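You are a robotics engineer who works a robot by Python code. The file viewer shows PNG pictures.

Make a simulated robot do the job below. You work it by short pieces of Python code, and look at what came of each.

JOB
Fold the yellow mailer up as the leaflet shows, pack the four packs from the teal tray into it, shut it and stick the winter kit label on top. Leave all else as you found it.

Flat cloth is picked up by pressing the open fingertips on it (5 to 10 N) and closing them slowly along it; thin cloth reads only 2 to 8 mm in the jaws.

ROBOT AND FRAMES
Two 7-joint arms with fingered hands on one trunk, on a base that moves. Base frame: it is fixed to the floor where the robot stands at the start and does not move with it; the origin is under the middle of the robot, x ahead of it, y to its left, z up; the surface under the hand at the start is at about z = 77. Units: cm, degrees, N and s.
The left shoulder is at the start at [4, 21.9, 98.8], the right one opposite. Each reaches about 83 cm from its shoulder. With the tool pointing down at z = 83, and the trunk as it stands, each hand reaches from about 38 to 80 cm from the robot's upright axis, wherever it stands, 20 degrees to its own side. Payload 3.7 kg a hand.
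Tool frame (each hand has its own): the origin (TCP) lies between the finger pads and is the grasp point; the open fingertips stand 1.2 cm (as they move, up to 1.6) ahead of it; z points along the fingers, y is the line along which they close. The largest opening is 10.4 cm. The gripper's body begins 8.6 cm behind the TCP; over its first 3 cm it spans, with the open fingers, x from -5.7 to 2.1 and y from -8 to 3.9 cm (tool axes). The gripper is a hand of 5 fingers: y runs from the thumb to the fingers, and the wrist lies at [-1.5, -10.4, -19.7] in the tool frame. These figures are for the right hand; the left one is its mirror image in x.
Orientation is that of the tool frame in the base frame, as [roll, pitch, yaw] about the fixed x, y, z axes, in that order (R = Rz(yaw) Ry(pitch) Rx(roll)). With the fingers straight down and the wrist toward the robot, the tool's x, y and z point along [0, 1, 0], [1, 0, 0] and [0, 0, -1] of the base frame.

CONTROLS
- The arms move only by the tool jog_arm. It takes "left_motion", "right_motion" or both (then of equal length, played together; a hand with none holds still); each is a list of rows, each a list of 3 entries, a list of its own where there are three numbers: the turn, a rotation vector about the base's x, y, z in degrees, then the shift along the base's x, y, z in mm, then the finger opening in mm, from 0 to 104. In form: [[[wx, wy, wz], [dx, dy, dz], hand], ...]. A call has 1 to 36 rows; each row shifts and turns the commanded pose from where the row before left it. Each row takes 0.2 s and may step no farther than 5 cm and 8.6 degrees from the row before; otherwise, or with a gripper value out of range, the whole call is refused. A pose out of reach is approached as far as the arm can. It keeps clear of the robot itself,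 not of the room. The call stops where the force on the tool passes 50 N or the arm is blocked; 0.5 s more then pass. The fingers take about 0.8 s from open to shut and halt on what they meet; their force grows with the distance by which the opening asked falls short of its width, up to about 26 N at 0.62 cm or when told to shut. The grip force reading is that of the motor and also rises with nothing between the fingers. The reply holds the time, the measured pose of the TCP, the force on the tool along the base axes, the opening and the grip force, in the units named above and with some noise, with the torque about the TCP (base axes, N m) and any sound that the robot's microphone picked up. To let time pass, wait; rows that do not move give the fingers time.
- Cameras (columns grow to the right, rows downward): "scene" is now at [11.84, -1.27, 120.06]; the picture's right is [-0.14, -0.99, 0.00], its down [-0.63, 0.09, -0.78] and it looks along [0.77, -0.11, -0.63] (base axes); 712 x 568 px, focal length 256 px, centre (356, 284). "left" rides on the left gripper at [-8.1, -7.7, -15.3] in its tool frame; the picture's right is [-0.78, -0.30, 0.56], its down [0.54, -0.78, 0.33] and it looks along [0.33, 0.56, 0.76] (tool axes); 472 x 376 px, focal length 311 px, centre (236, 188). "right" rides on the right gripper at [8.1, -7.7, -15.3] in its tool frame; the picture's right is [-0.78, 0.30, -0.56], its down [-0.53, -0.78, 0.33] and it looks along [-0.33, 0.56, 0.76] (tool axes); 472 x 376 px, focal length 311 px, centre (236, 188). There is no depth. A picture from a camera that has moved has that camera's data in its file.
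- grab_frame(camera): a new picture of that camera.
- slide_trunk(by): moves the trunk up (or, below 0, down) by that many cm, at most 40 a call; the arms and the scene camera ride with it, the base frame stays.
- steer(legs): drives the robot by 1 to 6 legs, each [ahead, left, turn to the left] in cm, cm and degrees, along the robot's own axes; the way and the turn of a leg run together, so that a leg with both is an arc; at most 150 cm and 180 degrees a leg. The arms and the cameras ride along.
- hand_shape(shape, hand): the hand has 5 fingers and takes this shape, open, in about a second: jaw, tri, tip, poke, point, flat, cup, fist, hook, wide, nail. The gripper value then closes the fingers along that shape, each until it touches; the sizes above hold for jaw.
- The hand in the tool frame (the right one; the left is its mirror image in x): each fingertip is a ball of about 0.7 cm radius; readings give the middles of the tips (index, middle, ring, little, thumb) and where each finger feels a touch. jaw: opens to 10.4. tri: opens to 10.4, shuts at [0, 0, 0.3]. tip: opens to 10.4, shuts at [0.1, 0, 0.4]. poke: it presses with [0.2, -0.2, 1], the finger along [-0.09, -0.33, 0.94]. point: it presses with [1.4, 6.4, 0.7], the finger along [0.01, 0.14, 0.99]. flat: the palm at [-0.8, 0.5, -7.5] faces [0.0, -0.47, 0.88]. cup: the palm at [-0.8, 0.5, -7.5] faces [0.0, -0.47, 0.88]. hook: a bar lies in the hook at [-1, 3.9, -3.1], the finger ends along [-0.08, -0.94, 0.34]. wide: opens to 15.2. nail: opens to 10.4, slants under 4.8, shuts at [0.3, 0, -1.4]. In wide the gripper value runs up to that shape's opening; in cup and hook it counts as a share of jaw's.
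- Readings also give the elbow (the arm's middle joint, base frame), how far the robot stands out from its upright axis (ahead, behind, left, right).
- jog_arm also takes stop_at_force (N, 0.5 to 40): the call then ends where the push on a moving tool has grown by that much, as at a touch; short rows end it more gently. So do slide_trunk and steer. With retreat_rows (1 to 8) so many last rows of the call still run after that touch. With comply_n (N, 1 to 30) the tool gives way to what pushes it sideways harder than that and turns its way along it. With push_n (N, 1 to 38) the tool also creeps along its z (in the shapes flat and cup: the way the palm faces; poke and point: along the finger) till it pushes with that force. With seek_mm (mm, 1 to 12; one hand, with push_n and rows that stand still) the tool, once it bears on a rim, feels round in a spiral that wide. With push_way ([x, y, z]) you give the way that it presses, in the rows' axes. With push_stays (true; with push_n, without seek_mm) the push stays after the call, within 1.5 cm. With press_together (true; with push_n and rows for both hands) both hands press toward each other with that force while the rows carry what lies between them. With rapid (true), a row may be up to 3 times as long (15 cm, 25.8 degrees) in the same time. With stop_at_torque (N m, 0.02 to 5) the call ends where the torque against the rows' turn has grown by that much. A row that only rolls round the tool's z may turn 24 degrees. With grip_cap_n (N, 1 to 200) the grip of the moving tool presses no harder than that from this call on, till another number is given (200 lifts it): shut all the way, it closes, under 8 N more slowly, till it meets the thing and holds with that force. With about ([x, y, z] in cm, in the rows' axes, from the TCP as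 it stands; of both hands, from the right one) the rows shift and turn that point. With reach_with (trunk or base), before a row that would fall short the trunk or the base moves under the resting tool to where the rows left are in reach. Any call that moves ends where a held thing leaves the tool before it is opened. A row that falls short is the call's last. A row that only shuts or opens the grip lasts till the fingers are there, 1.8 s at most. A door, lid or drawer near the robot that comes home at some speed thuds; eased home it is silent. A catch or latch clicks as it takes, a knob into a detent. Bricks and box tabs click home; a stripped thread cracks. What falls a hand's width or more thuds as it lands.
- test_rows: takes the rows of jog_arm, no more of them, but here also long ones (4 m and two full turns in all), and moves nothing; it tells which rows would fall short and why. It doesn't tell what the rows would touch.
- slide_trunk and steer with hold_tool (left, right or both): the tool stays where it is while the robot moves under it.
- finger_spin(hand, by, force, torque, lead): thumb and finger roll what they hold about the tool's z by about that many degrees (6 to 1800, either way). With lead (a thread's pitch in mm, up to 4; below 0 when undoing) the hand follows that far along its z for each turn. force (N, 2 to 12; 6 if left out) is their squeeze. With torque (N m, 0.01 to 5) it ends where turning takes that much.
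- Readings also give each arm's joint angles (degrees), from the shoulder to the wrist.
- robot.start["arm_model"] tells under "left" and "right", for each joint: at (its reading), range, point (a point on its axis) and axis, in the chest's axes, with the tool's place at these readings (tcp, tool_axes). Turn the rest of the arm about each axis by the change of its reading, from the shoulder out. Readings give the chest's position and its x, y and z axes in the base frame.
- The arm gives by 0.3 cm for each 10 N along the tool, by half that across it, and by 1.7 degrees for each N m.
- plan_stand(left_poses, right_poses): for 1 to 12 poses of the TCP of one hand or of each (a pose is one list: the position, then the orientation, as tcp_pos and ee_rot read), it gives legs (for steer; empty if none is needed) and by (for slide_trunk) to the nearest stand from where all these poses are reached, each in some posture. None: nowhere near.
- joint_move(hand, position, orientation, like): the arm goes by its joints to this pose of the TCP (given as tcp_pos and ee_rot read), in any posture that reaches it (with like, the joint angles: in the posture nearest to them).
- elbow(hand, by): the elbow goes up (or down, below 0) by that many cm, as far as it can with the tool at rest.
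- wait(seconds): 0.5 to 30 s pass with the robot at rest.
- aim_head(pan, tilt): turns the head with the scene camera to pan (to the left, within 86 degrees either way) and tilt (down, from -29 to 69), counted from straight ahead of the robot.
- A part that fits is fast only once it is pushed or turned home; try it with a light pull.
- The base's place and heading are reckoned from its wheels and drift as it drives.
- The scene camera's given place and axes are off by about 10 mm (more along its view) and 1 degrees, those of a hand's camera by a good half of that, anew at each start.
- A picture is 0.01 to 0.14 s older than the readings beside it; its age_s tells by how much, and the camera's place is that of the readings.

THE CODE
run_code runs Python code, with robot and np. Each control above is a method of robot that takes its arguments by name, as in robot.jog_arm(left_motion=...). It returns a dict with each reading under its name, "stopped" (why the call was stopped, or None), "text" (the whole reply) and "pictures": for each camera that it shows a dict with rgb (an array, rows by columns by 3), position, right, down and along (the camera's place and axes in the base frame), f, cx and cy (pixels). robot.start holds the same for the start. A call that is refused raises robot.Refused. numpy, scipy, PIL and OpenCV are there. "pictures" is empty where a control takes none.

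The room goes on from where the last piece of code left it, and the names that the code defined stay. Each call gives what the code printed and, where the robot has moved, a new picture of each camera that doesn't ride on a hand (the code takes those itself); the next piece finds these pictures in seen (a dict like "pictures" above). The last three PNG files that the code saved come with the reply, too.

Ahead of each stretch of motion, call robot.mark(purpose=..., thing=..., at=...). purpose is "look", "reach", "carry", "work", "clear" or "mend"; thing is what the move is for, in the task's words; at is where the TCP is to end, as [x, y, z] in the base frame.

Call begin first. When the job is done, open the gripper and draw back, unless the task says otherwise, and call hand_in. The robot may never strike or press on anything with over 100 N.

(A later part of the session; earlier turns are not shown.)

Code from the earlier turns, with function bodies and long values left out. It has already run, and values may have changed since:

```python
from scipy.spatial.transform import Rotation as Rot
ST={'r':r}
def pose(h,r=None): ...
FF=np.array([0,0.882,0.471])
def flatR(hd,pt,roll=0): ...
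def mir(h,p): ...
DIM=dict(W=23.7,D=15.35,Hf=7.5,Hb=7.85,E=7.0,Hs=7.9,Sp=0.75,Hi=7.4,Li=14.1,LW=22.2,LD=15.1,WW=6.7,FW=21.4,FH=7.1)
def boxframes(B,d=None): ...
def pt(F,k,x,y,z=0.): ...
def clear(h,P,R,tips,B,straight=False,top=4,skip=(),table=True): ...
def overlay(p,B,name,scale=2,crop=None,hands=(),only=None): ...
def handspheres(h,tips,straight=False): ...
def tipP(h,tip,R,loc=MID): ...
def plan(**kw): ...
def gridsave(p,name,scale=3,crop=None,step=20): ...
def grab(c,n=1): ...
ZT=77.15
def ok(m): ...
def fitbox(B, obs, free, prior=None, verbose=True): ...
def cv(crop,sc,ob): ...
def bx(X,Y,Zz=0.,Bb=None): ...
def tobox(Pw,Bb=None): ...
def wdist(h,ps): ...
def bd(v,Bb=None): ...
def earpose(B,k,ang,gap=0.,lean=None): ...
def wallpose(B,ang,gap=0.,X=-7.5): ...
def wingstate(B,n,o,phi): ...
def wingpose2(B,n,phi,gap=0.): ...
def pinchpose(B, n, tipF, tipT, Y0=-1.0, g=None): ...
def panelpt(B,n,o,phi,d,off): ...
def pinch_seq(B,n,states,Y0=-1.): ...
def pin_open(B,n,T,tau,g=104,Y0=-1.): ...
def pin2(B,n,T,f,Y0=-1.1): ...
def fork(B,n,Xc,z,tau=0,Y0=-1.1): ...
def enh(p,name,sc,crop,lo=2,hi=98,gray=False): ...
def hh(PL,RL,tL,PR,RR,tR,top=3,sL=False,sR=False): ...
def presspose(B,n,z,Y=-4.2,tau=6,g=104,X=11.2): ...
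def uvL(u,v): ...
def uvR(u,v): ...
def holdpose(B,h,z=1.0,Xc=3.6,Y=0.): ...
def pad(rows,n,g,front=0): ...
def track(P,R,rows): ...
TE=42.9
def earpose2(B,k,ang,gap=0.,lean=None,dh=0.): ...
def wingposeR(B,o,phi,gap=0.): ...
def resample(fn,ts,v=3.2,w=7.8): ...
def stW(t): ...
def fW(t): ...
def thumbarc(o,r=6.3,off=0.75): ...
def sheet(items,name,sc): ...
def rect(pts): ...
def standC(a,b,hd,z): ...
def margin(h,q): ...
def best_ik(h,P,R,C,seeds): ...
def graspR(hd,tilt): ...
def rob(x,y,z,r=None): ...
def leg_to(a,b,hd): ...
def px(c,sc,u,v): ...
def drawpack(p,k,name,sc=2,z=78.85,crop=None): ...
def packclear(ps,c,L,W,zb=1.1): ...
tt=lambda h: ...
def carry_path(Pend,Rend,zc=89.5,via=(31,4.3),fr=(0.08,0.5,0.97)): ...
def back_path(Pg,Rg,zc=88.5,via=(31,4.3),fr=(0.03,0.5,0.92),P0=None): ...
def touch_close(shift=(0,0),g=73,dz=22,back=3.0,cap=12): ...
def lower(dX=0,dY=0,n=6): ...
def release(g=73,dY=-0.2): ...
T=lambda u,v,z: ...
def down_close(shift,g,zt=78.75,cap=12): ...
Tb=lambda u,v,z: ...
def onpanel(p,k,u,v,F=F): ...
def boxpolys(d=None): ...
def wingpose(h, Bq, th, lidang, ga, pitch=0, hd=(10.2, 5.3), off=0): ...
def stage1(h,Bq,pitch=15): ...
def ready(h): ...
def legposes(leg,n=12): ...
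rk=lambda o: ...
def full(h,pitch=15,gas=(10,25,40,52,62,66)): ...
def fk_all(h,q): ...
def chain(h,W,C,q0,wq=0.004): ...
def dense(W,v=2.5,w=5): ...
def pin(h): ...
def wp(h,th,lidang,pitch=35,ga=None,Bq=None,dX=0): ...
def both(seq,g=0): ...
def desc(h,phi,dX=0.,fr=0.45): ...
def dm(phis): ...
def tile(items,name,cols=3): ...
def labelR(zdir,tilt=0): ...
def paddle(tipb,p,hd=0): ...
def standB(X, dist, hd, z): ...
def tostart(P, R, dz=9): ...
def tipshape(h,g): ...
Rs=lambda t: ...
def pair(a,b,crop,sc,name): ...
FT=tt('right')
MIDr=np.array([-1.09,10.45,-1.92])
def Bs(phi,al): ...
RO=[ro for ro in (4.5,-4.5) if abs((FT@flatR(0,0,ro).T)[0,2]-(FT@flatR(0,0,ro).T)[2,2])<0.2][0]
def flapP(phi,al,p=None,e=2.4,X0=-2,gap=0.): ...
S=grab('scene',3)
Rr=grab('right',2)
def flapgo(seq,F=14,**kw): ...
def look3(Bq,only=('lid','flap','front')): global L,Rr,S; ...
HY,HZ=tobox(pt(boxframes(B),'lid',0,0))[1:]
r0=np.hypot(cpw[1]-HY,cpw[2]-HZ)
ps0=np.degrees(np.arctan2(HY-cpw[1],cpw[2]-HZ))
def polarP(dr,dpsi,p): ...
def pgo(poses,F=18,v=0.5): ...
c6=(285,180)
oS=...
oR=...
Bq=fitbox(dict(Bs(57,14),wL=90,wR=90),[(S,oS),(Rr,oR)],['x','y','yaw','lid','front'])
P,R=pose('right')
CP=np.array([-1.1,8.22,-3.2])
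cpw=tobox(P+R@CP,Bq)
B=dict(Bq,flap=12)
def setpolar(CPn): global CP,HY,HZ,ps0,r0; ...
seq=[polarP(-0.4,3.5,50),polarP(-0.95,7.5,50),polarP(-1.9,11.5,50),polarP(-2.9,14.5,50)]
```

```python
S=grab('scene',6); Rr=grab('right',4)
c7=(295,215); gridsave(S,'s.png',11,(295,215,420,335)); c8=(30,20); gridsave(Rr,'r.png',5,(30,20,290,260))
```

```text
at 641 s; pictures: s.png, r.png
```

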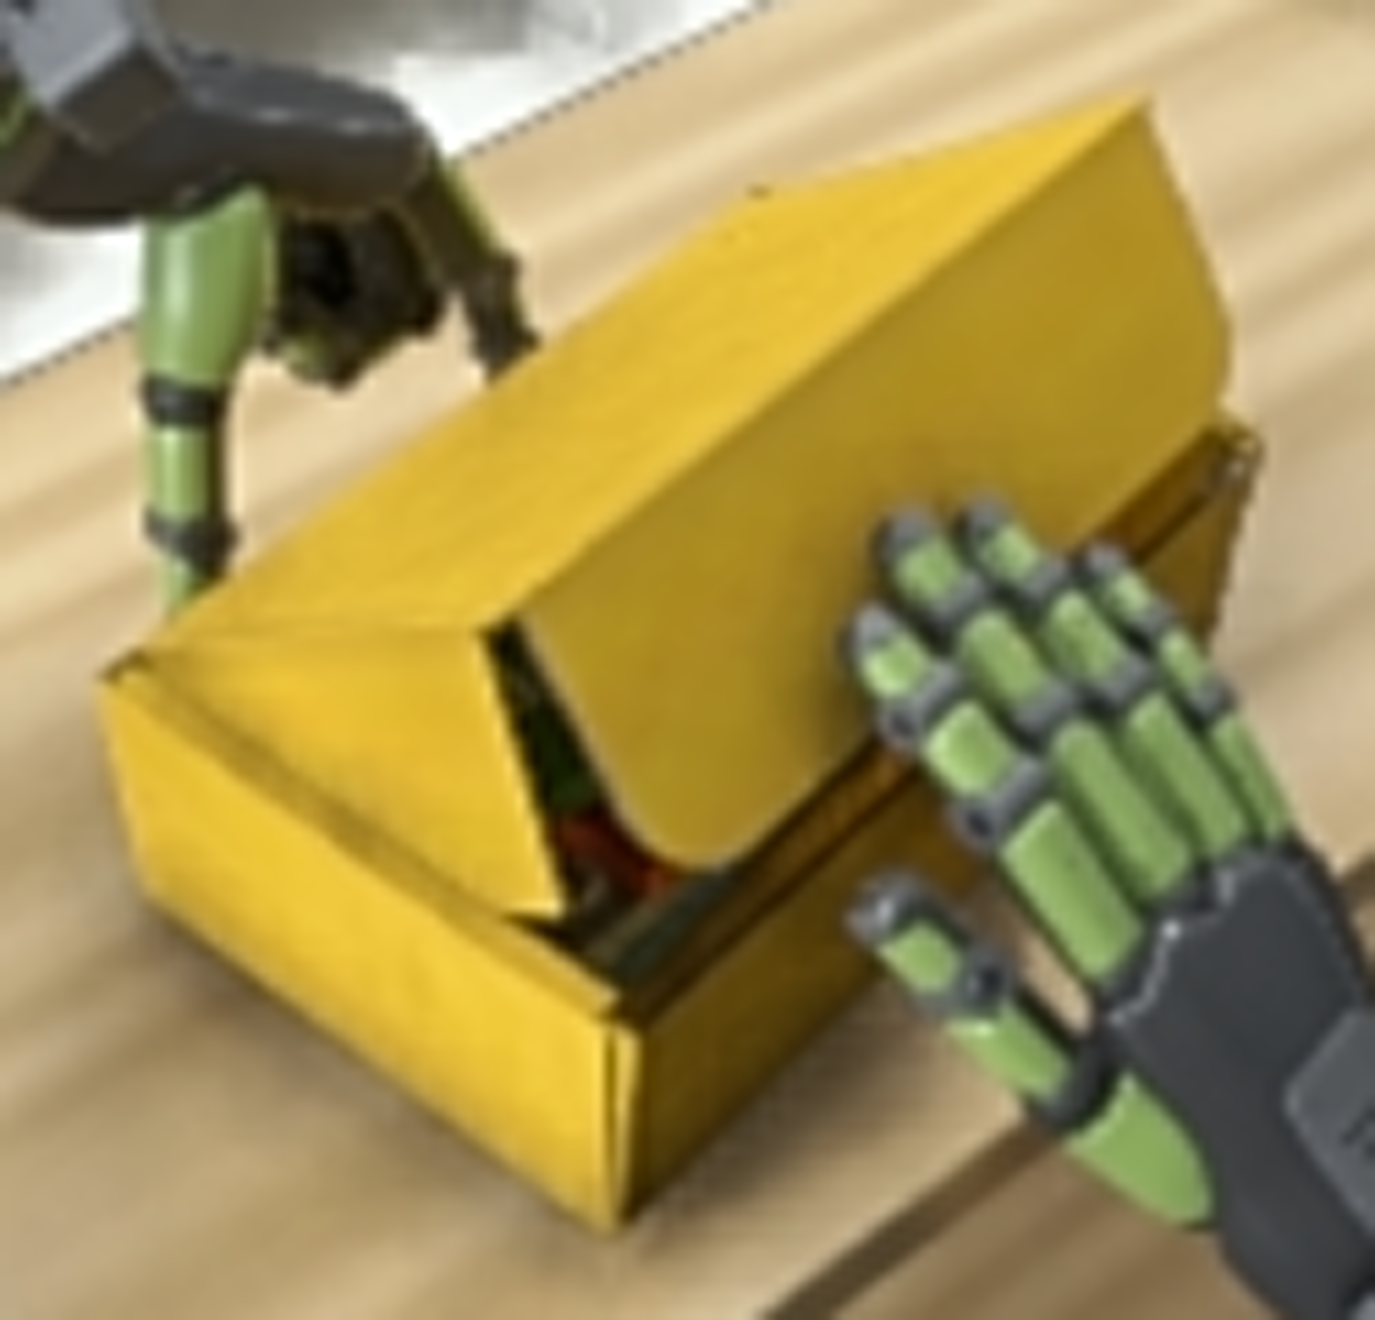

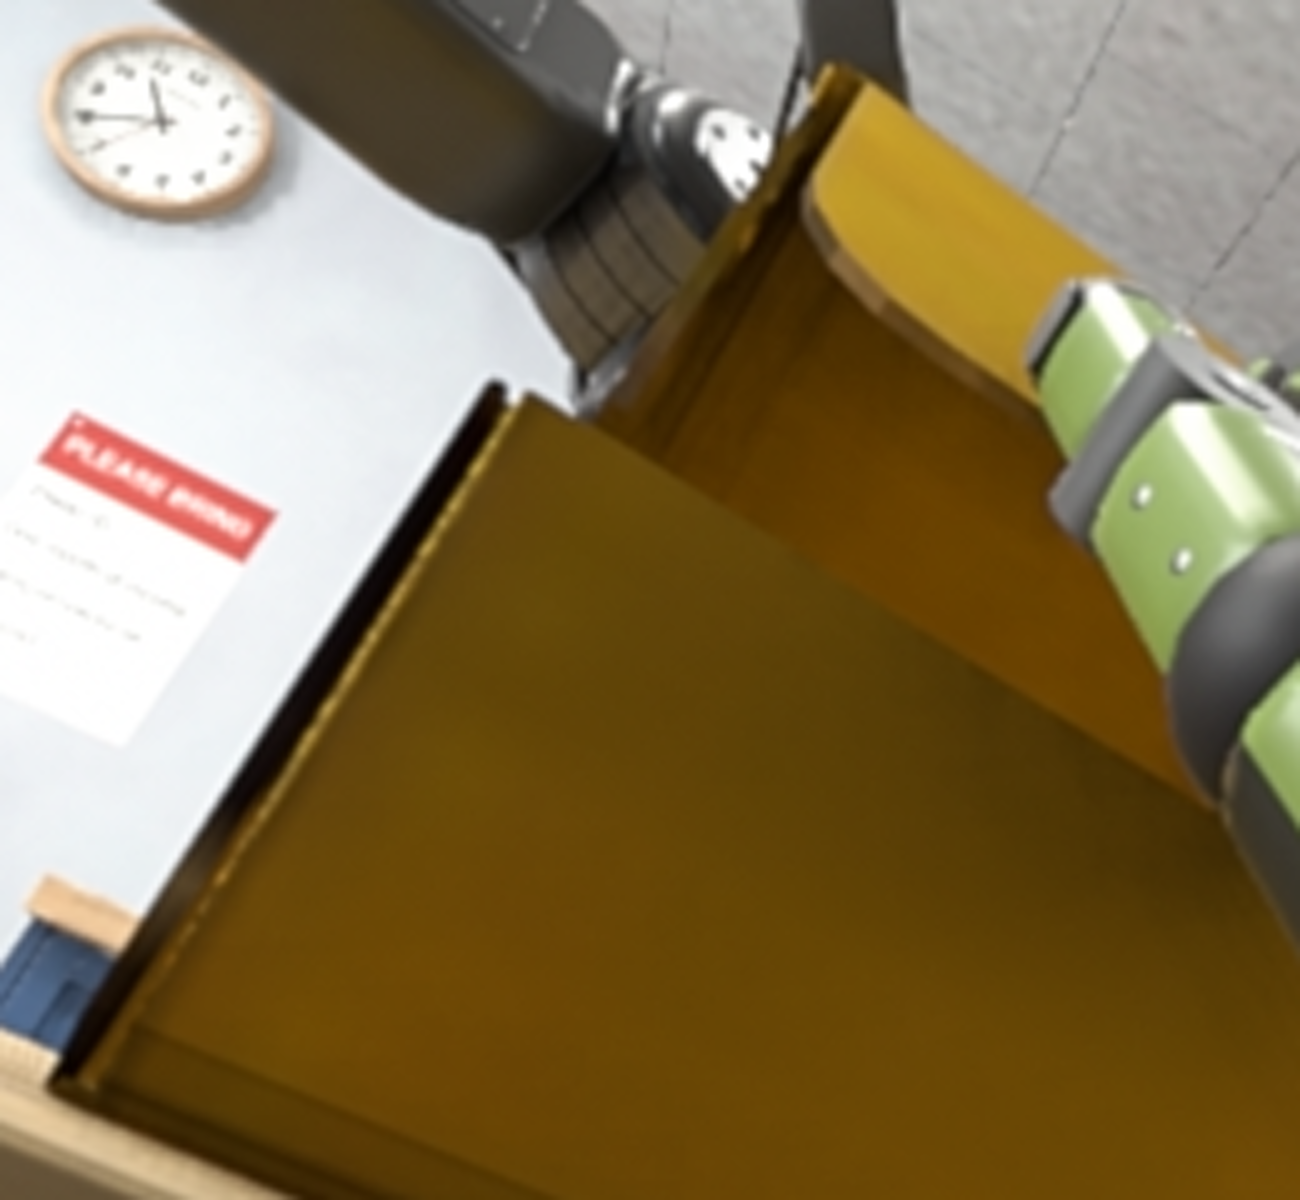

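```python
oS=cv(c7,11,{('base',-11.95,-7.8):(610,1232),('base',-11.95,7.8):(145,895),('lid',-11.05,14.9):(510,615),('lid',11.05,14.9):(1145,100),('wL',11.55,6.75):(562,910),('front',11.8,7.7):(632,1030),('front',-11.8,7.7):(1260,445),('flap',-8.6,7.1):(755,845)})
oR=cv(c8,5,{('base',-11.95,-7.8):(58,1085),('front',11.8,7.7):(520,398),('lid',-11.05,14.9):(835,68),('flap',-8.6,7.1):(882,308)})
Bq=fitbox(dict(Bs(54,88),wL=90,wR=90),[(S,oS),(Rr,oR)],['x','y','yaw','lid','front','flap'])
F=boxframes(Bq); tb=lambda X:tobox(X,Bq).round(2)
P,R=pose('right'); tipw=P+R@tt('right')[1]
print('flap tip',tb(pt(F,'flap',0,7.1)),'flap hinge',tb(pt(F,'flap',0,0)),'wall top',tb(pt(F,'front',0,7.7)),'finger',tb(tipw),'in flap',((tipw-F['flap'][:3,3])@F['flap'][:3,:3]).round(2))
overlay(S,Bq,'s.png',11,(295,215,420,335),only=('lid','flap','front')); overlay(Rr,Bq,'r.png',5,(30,20,290,260),only=('lid','flap','front'))
```

```text
{'x': 61.59, 'y': -4.84, 'yaw': -73.4, 'lid': 53.56, 'front': 86.03, 'flap': 87.81} res [0.6 0.3 0.2 0.8 0.9 0.5 0.6 0.3 0.2 0.8 0.2 0.3 0.4 0.1 0.1 0.4 0.3 0.9 0.4 0.  0.9 0.6 4.6 0.7]
flap tip [ 0.   -8.81 11.02] flap hinge [ 0.   -4.48 16.64] wall top [-0.   -8.33  7.68] finger [-1.88 -7.55 13.71] in flap [-1.88  4.19 -0.64]
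at 641 s; pictures: s.png, r.png
```

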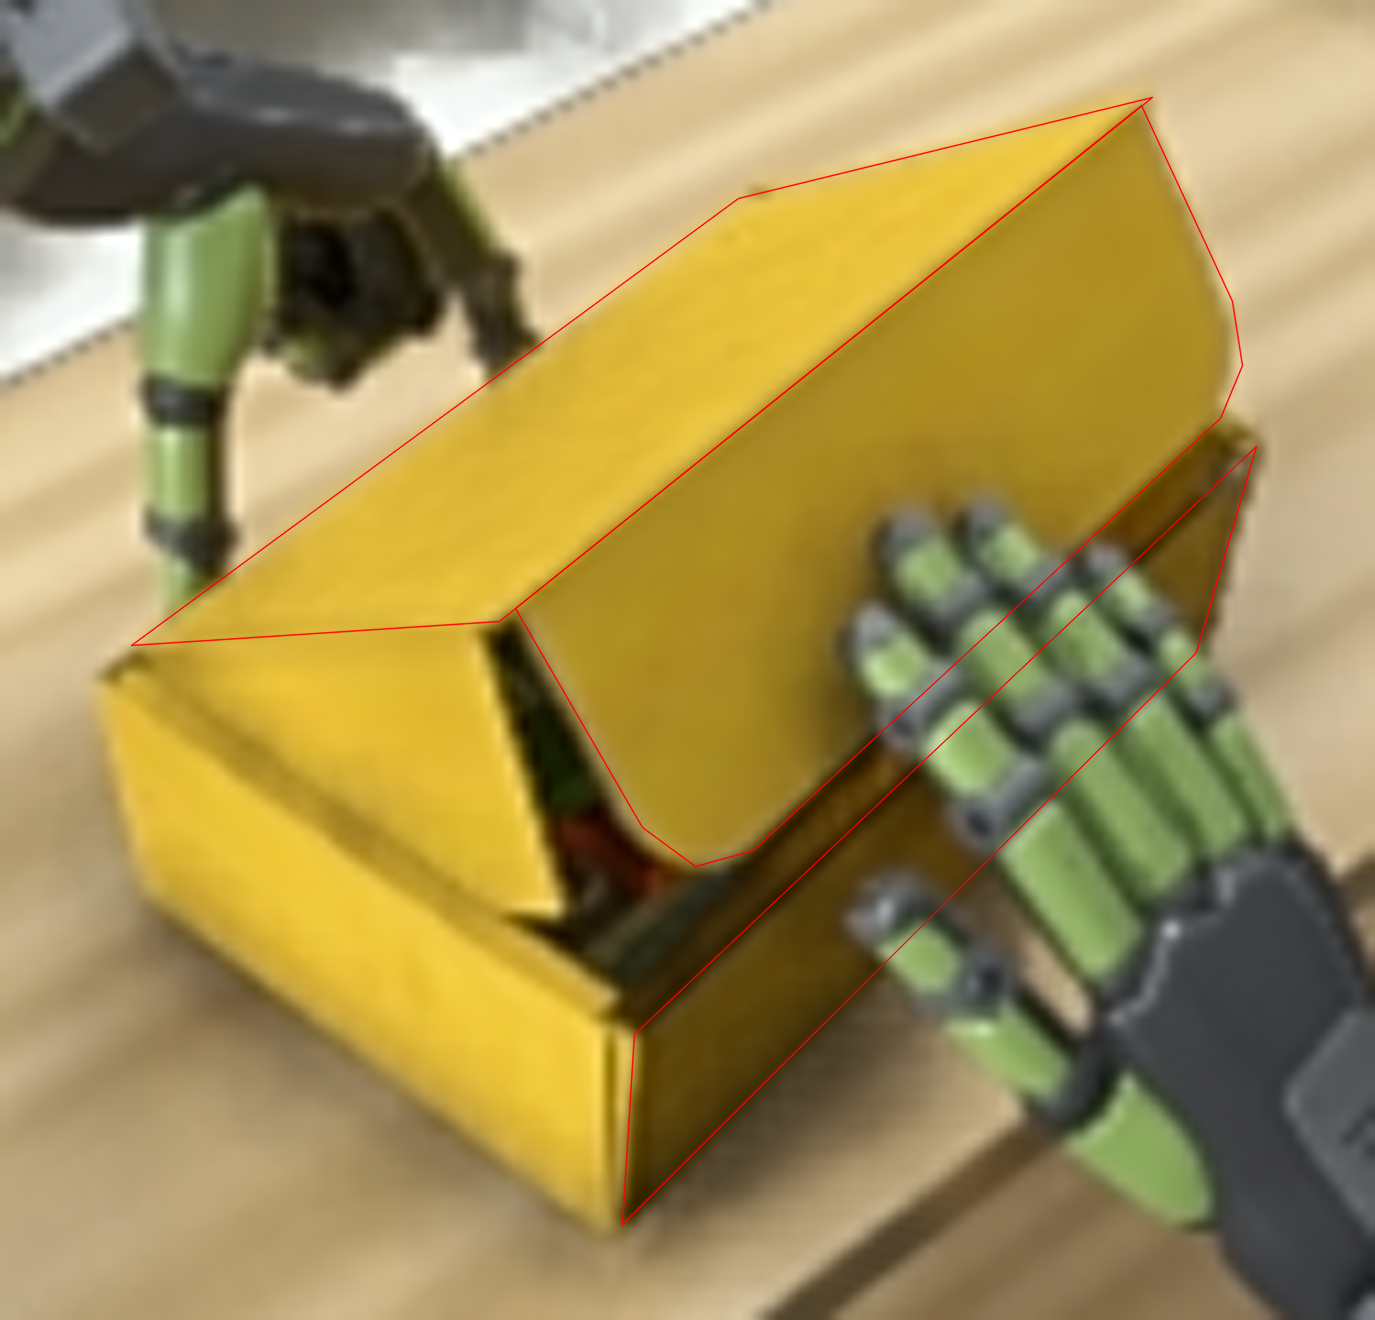

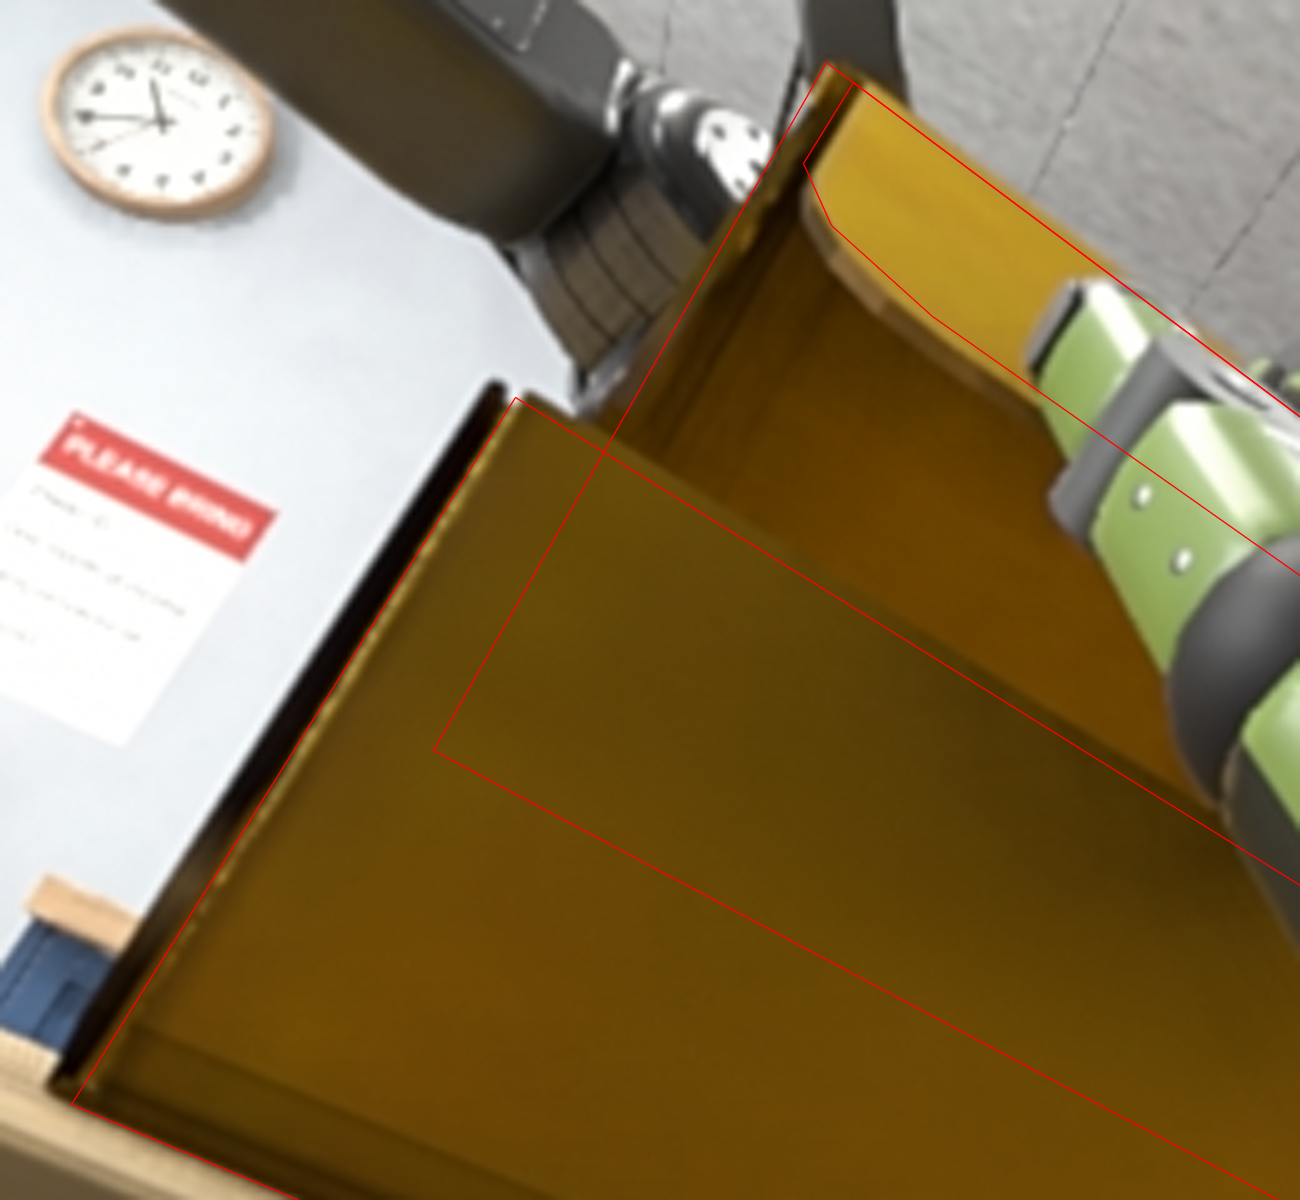

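```python
B=dict(Bq)
import inspect
look3(B)
print(DIM,RO,MIDr,FT if 'FT' in globals() else None,TE,ZT)
for h in ['left','right']:
    P,R=pose(h); print(h,tobox(P).round(2),[tobox(P+R@t).round(1).tolist() for t in tt(h)])
print(ST['r']['text'])
```

```text
{'W': 23.9, 'D': 15.6, 'Hf': 7.7, 'Hb': 8.0, 'E': 7.05, 'Hs': 8.05, 'Sp': 0.62, 'Hi': 7.6, 'Li': 14.5, 'LW': 22.1, 'LD': 14.9, 'WW': 6.8, 'FW': 21.2, 'FH': 7.1} 4.5 [-1.09 10.45 -1.92] [[ 1.08  9.34 -2.09]
 [-1.08 10.52 -1.93]
 [-3.35  9.74 -2.41]
 [-5.47  7.65 -3.72]
 [ 3.99  5.56 -4.64]] 42.9 77.15
left [-2.14  8.38  6.46] [[2.7, 8.0, 6.0], [-2.5, 10.5, 10.7], [-2.7, 12.2, 11.2], [-2.7, 13.6, 11.5], [-8.1, 8.5, 6.4]]
right [-3.61 -8.11  2.9 ] [[-4.3, -8.3, 13.0], [-1.9, -7.5, 13.7], [0.3, -8.0, 12.7], [2.4, -9.7, 10.7], [-7.1, -11.5, 9.6]]
time: 636.0
left_tcp_pos: [69.01, -0.4, 83.68]
left_ee_rot: [180.0, 15.0, 15.0]
left_ft_force: [5.1, -0.4, 1.2]
left_mean force: [4.59, -0.83, 0.96]
left_moment: [-0.06, 0.0, 0.24]
left_gripper_width: 8.9
left_finger_force: 0.1
left_shape: tip
left_fingertips: [[-0.09, 4.86, 0.5], [0.96, -0.44, -4.64], [2.46, -0.68, -5.6], [3.67, -0.7, -6.24], [-0.03, -5.96, 0.06]]
left_touch: [[-0.57, 4.81, 0.55], -, -, -, -]
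left_joint angles: [68.2, 17.1, -58.2, 47.0, 84.1, -62.0, -19.7]
left_elbow: [54.69, 34.99, 102.21]
right_tcp_pos: [52.79, -3.7, 80.12]
right_ee_rot: [103.4, -3.2, 108.6]
right_ft_force: [-3.5, -0.5, 1.0]
right_mean force: [-3.86, -0.08, 2.39]
right_moment: [-0.01, -0.39, -0.14]
right_gripper_width: 0.0
right_finger_force: 0.0
right_shape: flat
right_fingertips: [[1.27, 9.71, -2.48], [-1.14, 10.71, -2.04], [-3.32, 9.69, -2.32], [-5.5, 7.47, -3.6], [3.99, 5.56, -4.64]]
right_touch: [-, [-1.07, 10.38, -1.4], [-3.33, 9.46, -1.88], -, -]
right_joint angles: [18.4, 23.2, -40.6, 70.7, 0.9, 46.6, 34.8]
right_elbow: [5.14, -7.67, 85.03]
right joints allow a turn about the tool's z of: [80.0, -210.0]
trunk travel left (down, up): [-36.3, 10.9]
robot x, y, heading: [11.21, 28.43, -32.8]
stands out: [71.4, 36.6, 37.3, 41.0]
chest position: [11.27, 28.12, 112.54]
chest axes: [[0.8374, -0.5466, -0.0023], [0.5466, 0.8374, 0.0002], [0.0018, -0.0015, 1.0]]
head pan, tilt: [0.1, 48.0]
stops so far: 1, the hardest at 53 N
at 644 s; pictures: s.png, l.png, r.png
```

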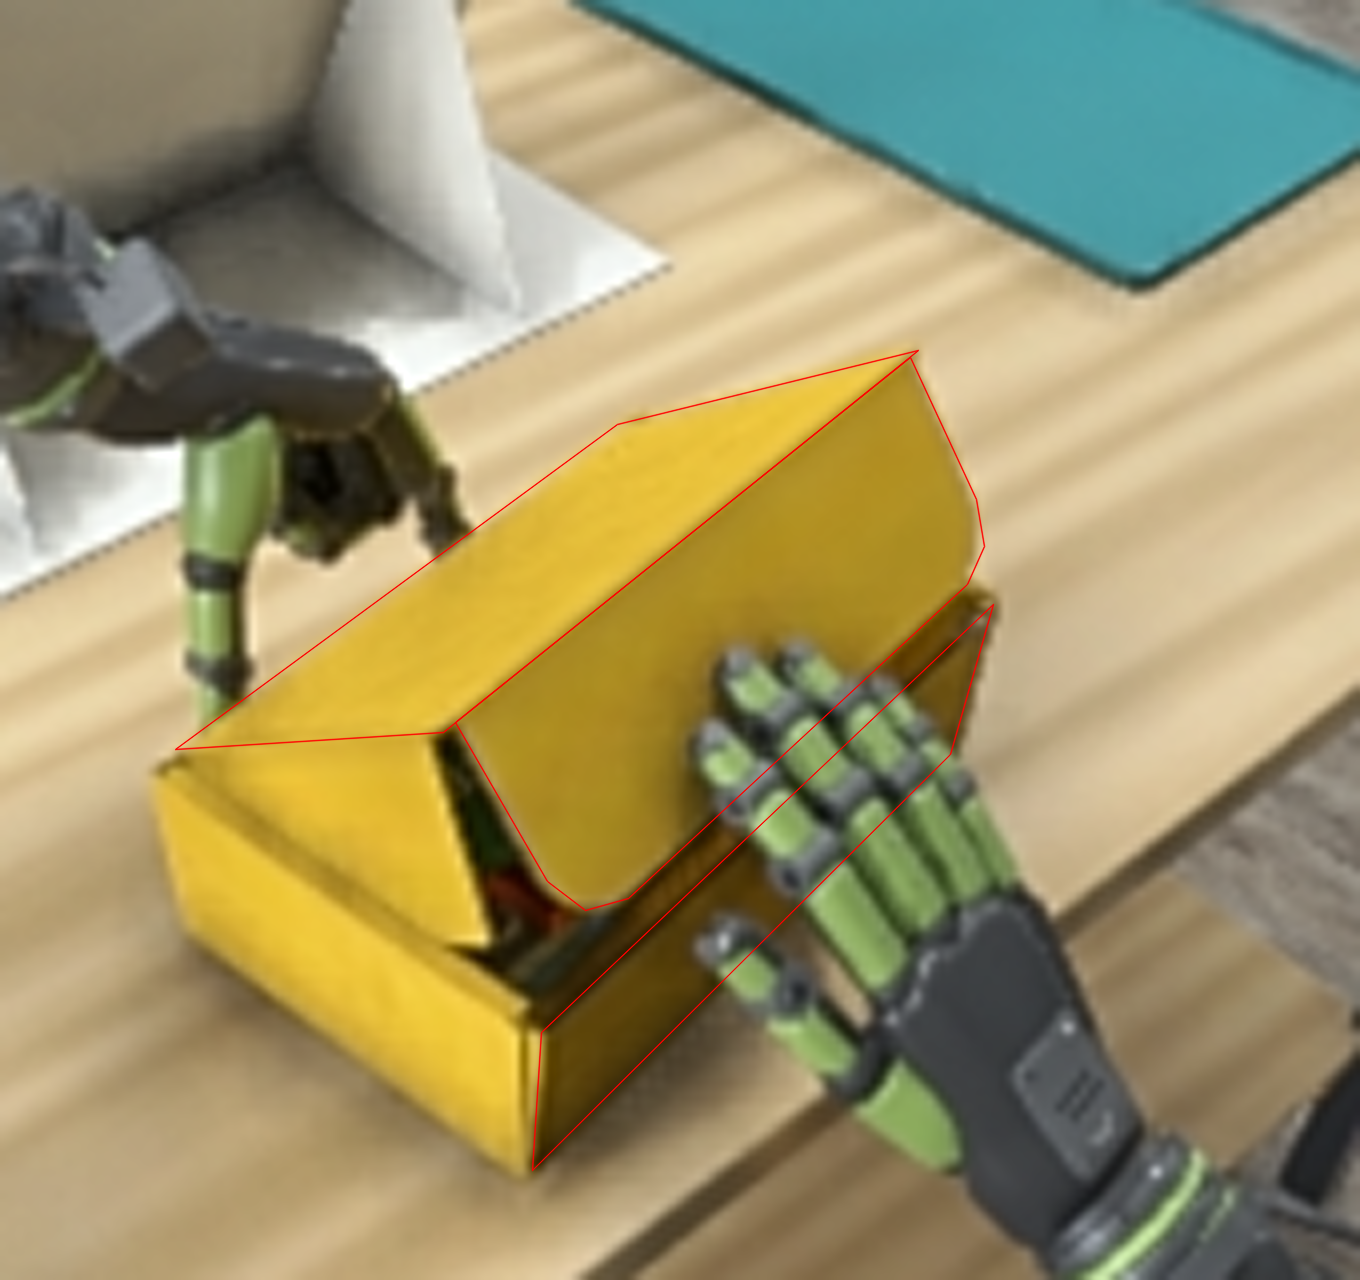

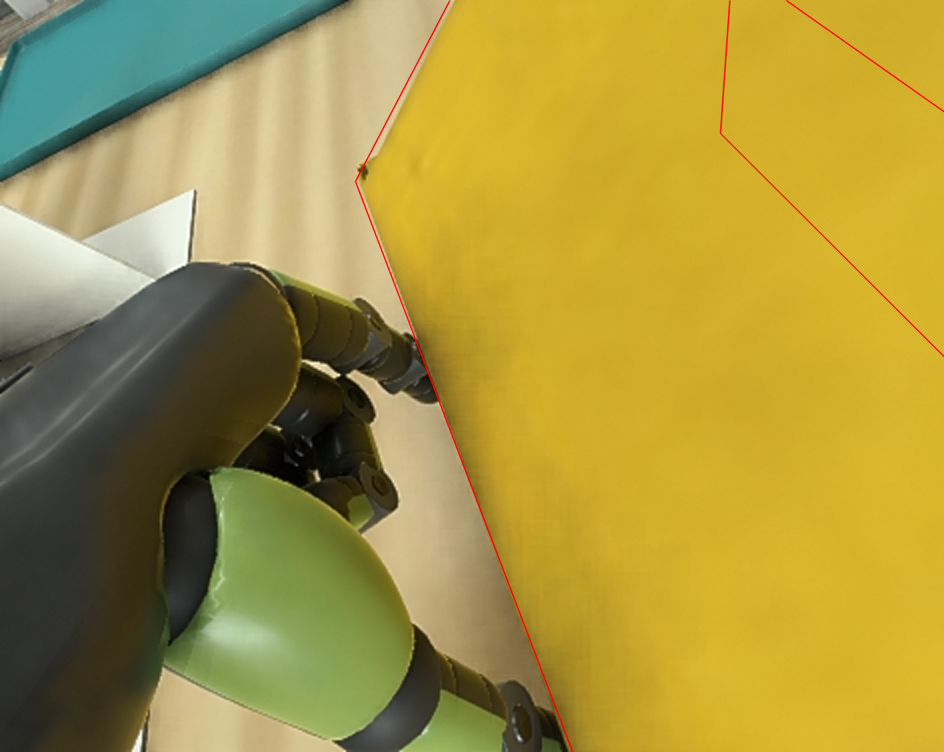

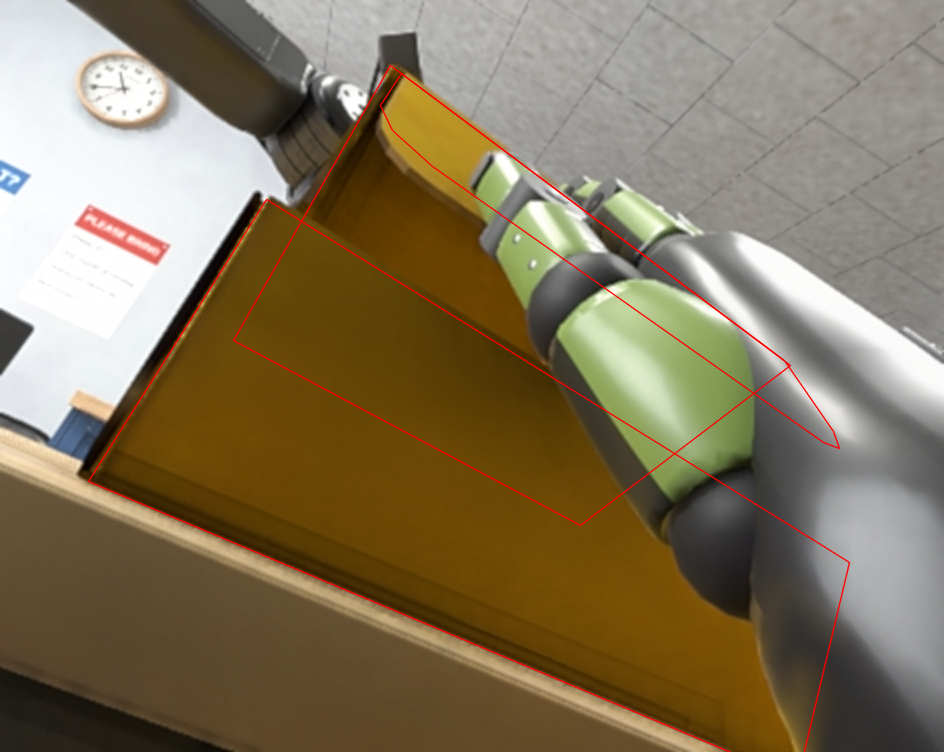

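```python
def tabclr(h,P,R,tips,straight=True,edge=-13.5):
    c,rad,nm=handspheres(h,tips,straight); W=np.array([tobox(w) for w in c@R.T+P])
    dd=np.hypot(np.maximum(edge-W[:,1],0),np.maximum(W[:,2],0))-rad; i=dd.argmin(); return round(float(dd[i]),1),nm[i]
P,R=pose('right'); MT=tt('right')[1].copy()
f_=R@mir('right',FF); print('pitch now',np.degrees(np.arcsin(f_[2])),'heading',np.degrees(np.arctan2(f_[1],f_[0]))-B['yaw'], tabclr('right',P,R,tt('right')))
def fP(Y,z,p,X=-1.9,loc=None): return tipP('right',bx(X,Y,z),flatR(B['yaw']+90,p,RO),MT if loc is None else loc)
print(np.degrees(np.linalg.norm(Rot.from_matrix(fP(0,0,48)[1]@R.T).as_rotvec())) if 'Rot' in globals() else '')
for (Y,z,p,ph,al) in [(-7.55,13.7,48,54.6,88),(-7.2,12.9,42,57,96),(-7.0,11.9,36,60,103),(-7.2,10.5,30,66,103),(-7.45,9.2,24,72,102)]:
    P_,R_=fP(Y,z,p); print((Y,z,p),clear('right',P_,R_,tt('right'),Bs(ph,al),True,3,table=False),tabclr('right',P_,R_,tt('right')),wdist('right',[(P_,R_)]))
W=[fP(-7.2,12.9,42),fP(-7.0,11.9,36),fP(-7.2,10.5,30),fP(-7.45,9.2,24)]
m,ps=plan(right=W,gr=104,v=0.5,w=3); print(len(ps['right']),ok(m))
```

```text
pitch now 48.388727317776286 heading 88.39008127968327 (2.9, 'th')
1.4417169588291425
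(-7.55, 13.7, 48) [(-0.4, 'flap', 'ringtip'), (2.3, 'front', 'lit'), (3.5, 'lid', 'midtip')] (3.0, 'th') [52.]
(-7.2, 12.9, 42) [(-0.1, 'flap', 'ringtip'), (2.0, 'front', 'littip'), (3.2, 'lid', 'midtip')] (3.7, 'th') [51.]
(-7.0, 11.9, 36) [(-0.1, 'flap', 'midtip'), (1.4, 'front', 'littip'), (3.2, 'lid', 'midtip')] (4.3, 'th') [49.]
(-7.2, 10.5, 30) [(-0.2, 'flap', 'midtip'), (0.7, 'front', 'ring'), (3.0, 'lid', 'midtip')] (4.6, 'th') [48.]
(-7.45, 9.2, 24) [(-0.2, 'flap', 'midtip'), (-0.0, 'front', 'ringtip'), (2.7, 'lid', 'midtip')] (4.9, 'th') [46.]
11 True
at 646 s; pictures: scene
```

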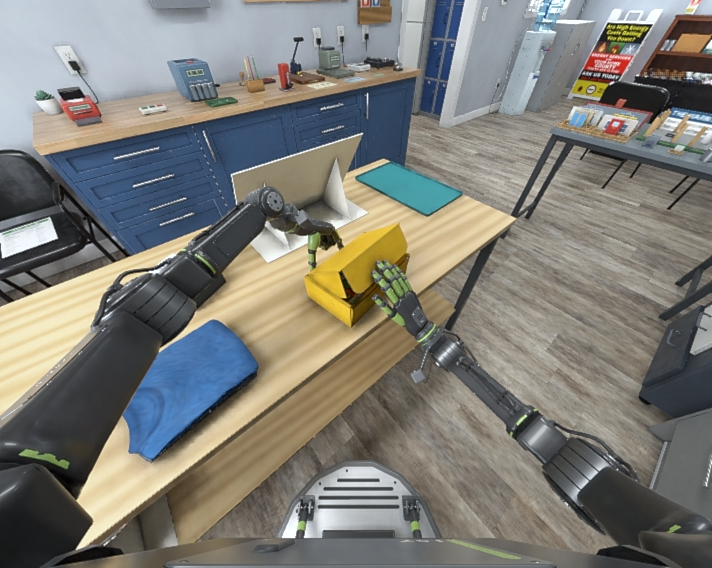

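```python
W=[fP(-7.2,12.9,42),fP(-6.9,11.9,36)]
robot.mark(purpose='work',thing='yellow mailer flap',at=W[-1][0].round(1).tolist())
r=pgo(W,F=14); look3(Bs(60,102))
```

```text
time: 647.8 | left_tcp_pos: [68.96, -0.19, 83.59] | left_ee_rot: [-180.0, 15.1, 14.7] | left_ft_force: [2.1, 1.2, 0.6] | left_mean force: [2.83, 1.19, 0.5] | left_moment: [-0.05, -0.02, 0.16] | left_gripper_width: 8.84 | left_finger_force: 0.1 | left_touch: [[-0.47, 4.82, 0.63], -, -, -, -] | left_joint angles: [68.1, 17.1, -58.2, 46.9, 84.2, -62.2, -20.0] | right_tcp_pos: [51.18, -4.19, 78.73] | right_ee_rot: [115.7, -3.6, 109.2] | right_ft_force: [-3.0, -1.1, 2.6] | right_mean force: [-2.88, -1.31, 2.85] | right_moment: [0.12, -0.4, -0.11] | right_gripper_width: 0.0 | right_finger_force: 0.2 | right_touch: [-, [-1.11, 10.66, -1.46], [-3.3, 9.49, -1.36], -, -] | right_joint angles: [19.0, 32.1, -45.3, 80.8, -0.9, 32.6, 41.0] | right joints allow a turn about the tool's z of: [80.0, -230.0] | robot x, y, heading: [11.21, 28.43, -32.8] | chest position: [11.23, 28.11, 112.54] | stops so far: 1, the hardest at 53 N
tip [-1.99 -6.82 11.69] F [ 0.2 -3.2  2.6] [[1.27, 9.71, -2.48], [-1.1, 10.51, -1.85], [-3.17, 9.38, -1.87], [-5.5, 7.47, -3.6], [3.99, 5.56, -4.64]]
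at 649 s; pictures: scene, s.png, l.png, r.png
```

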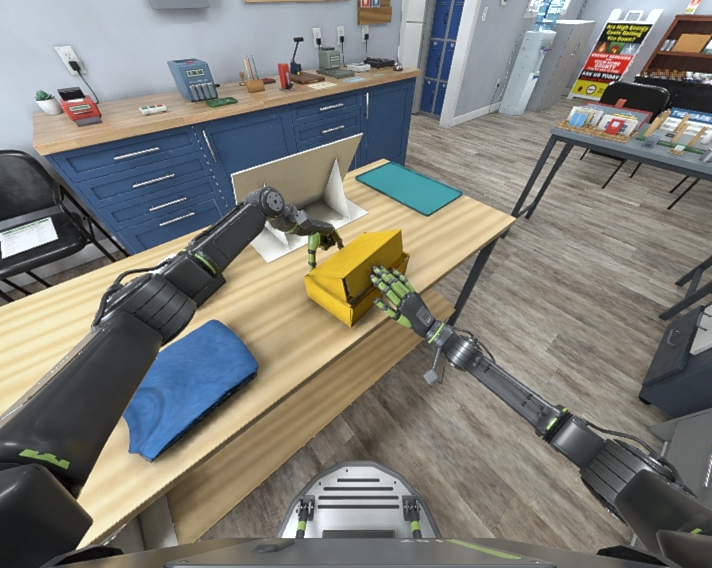

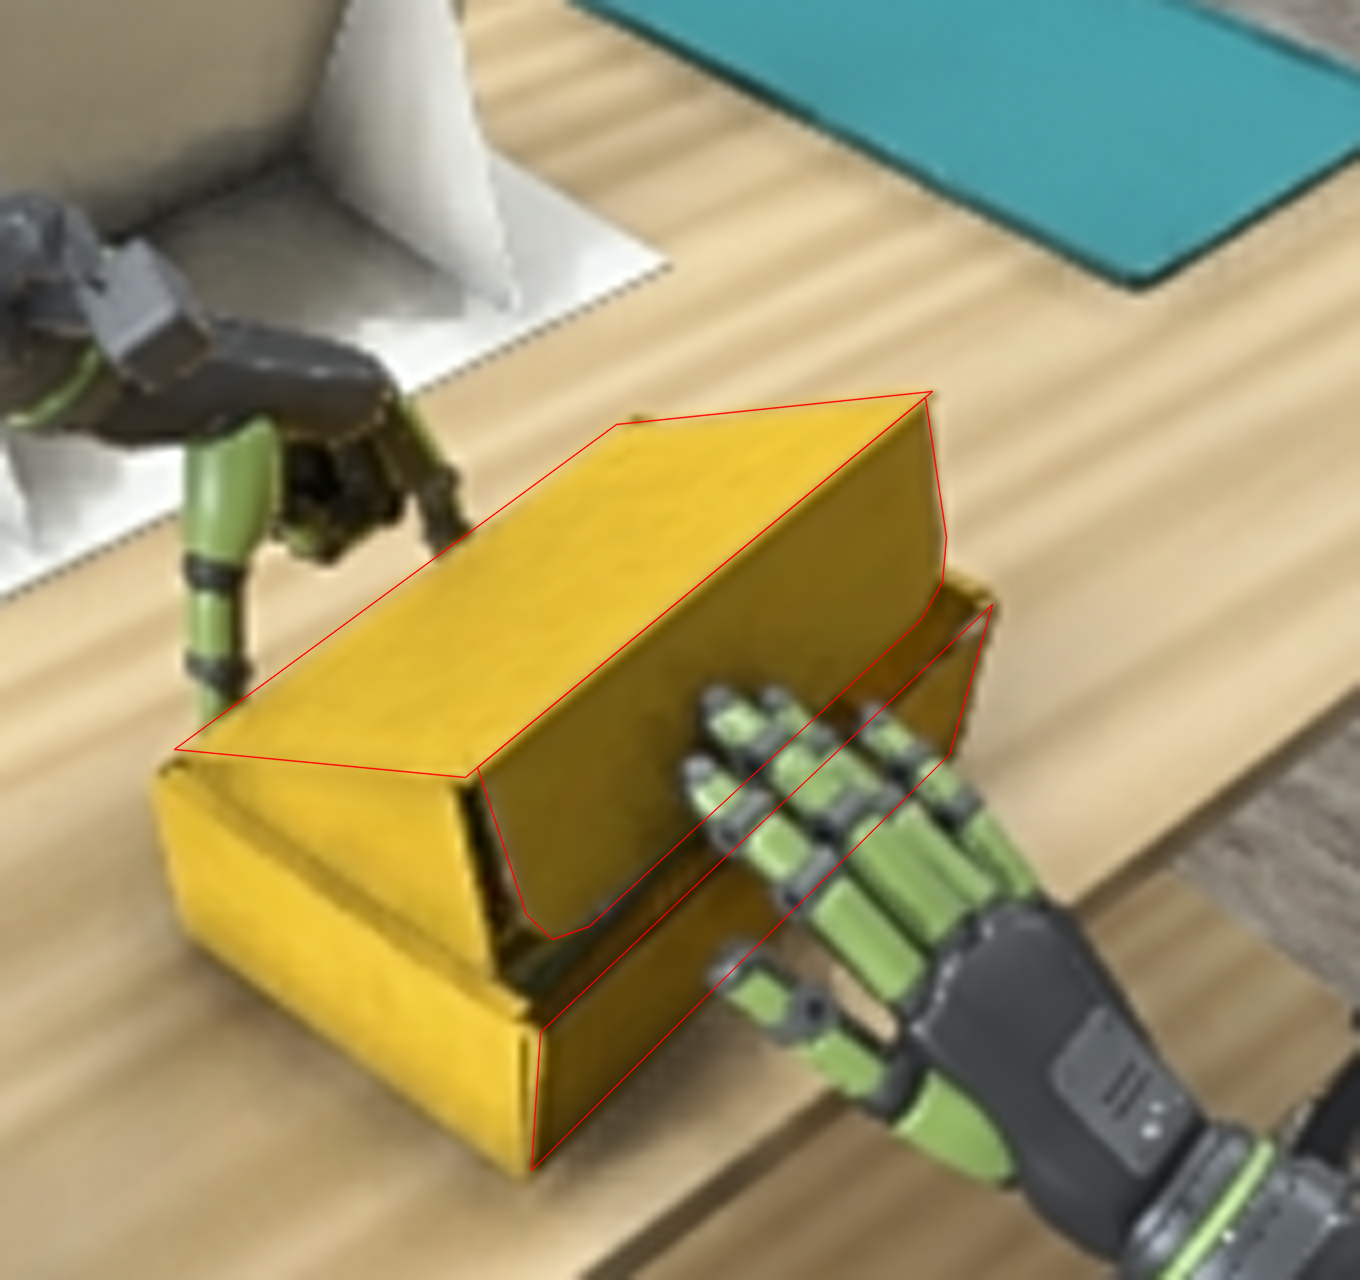

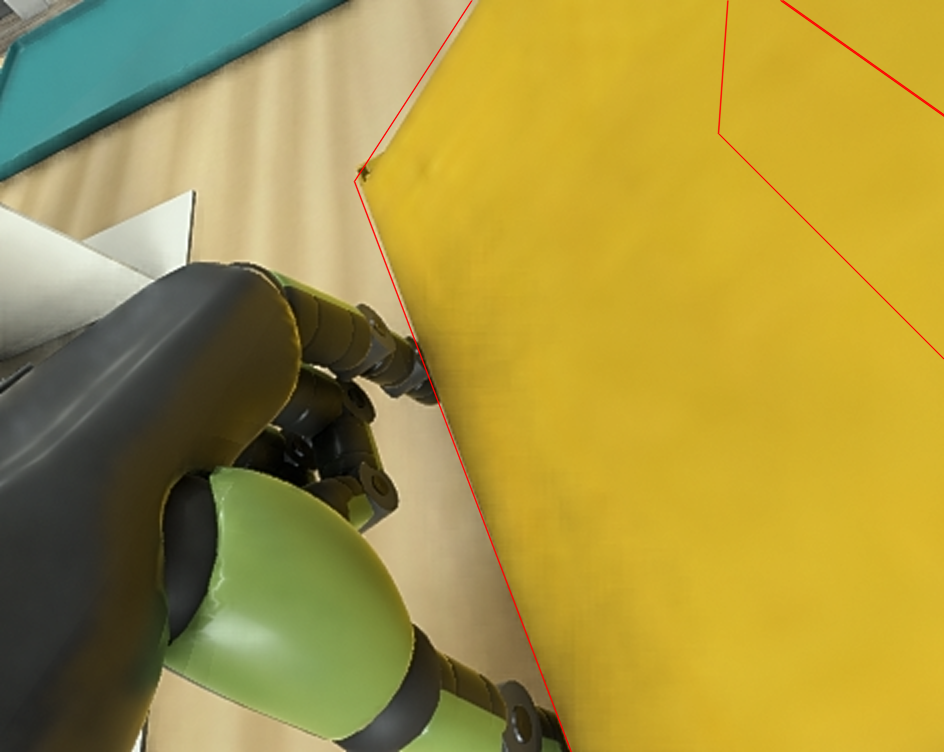

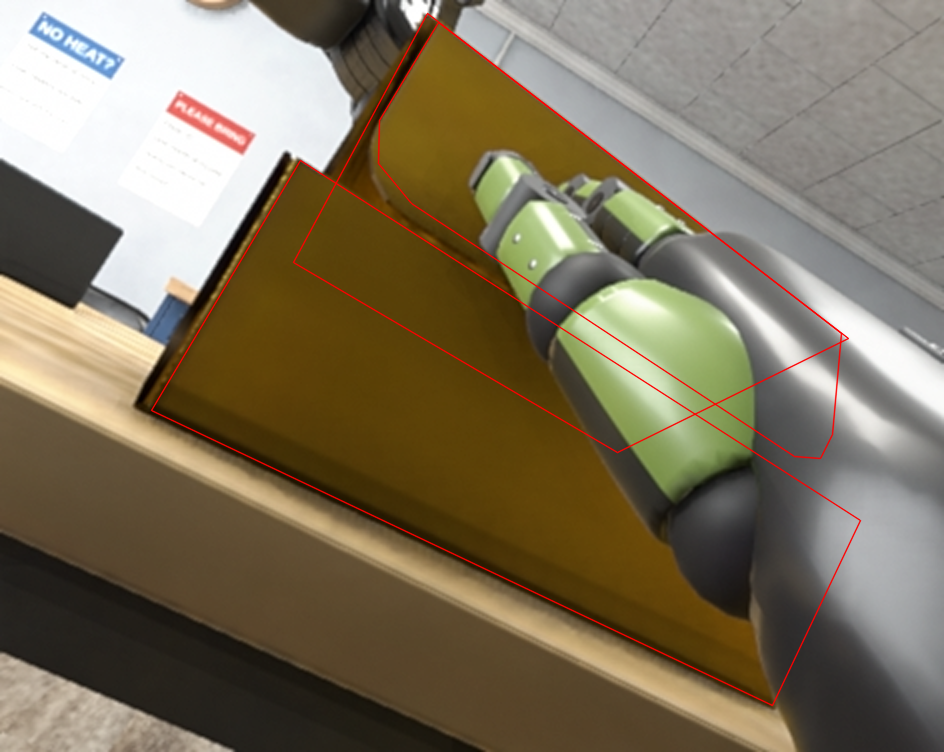

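```python
MT=tt('right')[1].copy()
W=[fP(-6.95,10.5,29),fP(-7.15,9.35,22)]
robot.mark(purpose='work',thing='yellow mailer flap',at=W[-1][0].round(1).tolist())
r=pgo(W,F=10); look3(Bs(71,103))
```

```text
time: 651.4 | left_tcp_pos: [68.99, -0.19, 83.58] | left_ee_rot: [-180.0, 15.1, 14.8] | left_ft_force: [3.3, 1.0, 0.5] | left_mean force: [2.47, 1.04, 0.24] | left_moment: [-0.03, 0.01, 0.18] | left_gripper_width: 8.77 | left_finger_force: 0.1 | left_touch: [[-0.56, 4.77, 0.55], -, -, -, -] | left_joint angles: [68.1, 17.1, -58.2, 46.9, 84.2, -62.2, -19.9] | right_tcp_pos: [48.49, -5.1, 77.21] | right_ee_rot: [130.2, -4.3, 108.3] | right_ft_force: [-3.2, -0.7, 0.6] | right_mean force: [-3.3, -0.59, 1.46] | right_moment: [0.03, -0.31, -0.01] | right_gripper_width: 0.0 | right_finger_force: 0.0 | right_touch: [-, [-1.38, 11.07, -1.54], -, -, -] | right_joint angles: [23.1, 42.9, -53.9, 91.9, -2.1, 16.6, 49.6] | right joints allow a turn about the tool's z of: [100.0, -250.0] | robot x, y, heading: [11.21, 28.43, -32.8] | chest position: [11.24, 28.1, 112.54] | stops so far: 1, the hardest at 53 N
tip [-1.85 -7.18  8.87] F [-0.2 -3.3  0.6] [[1.27, 9.71, -2.48], [-1.13, 10.35, -1.68], [-3.32, 9.55, -1.98], [-5.5, 7.47, -3.6], [3.99, 5.56, -4.64]]
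at 653 s; pictures: scene, s.png, l.png, r.png
```

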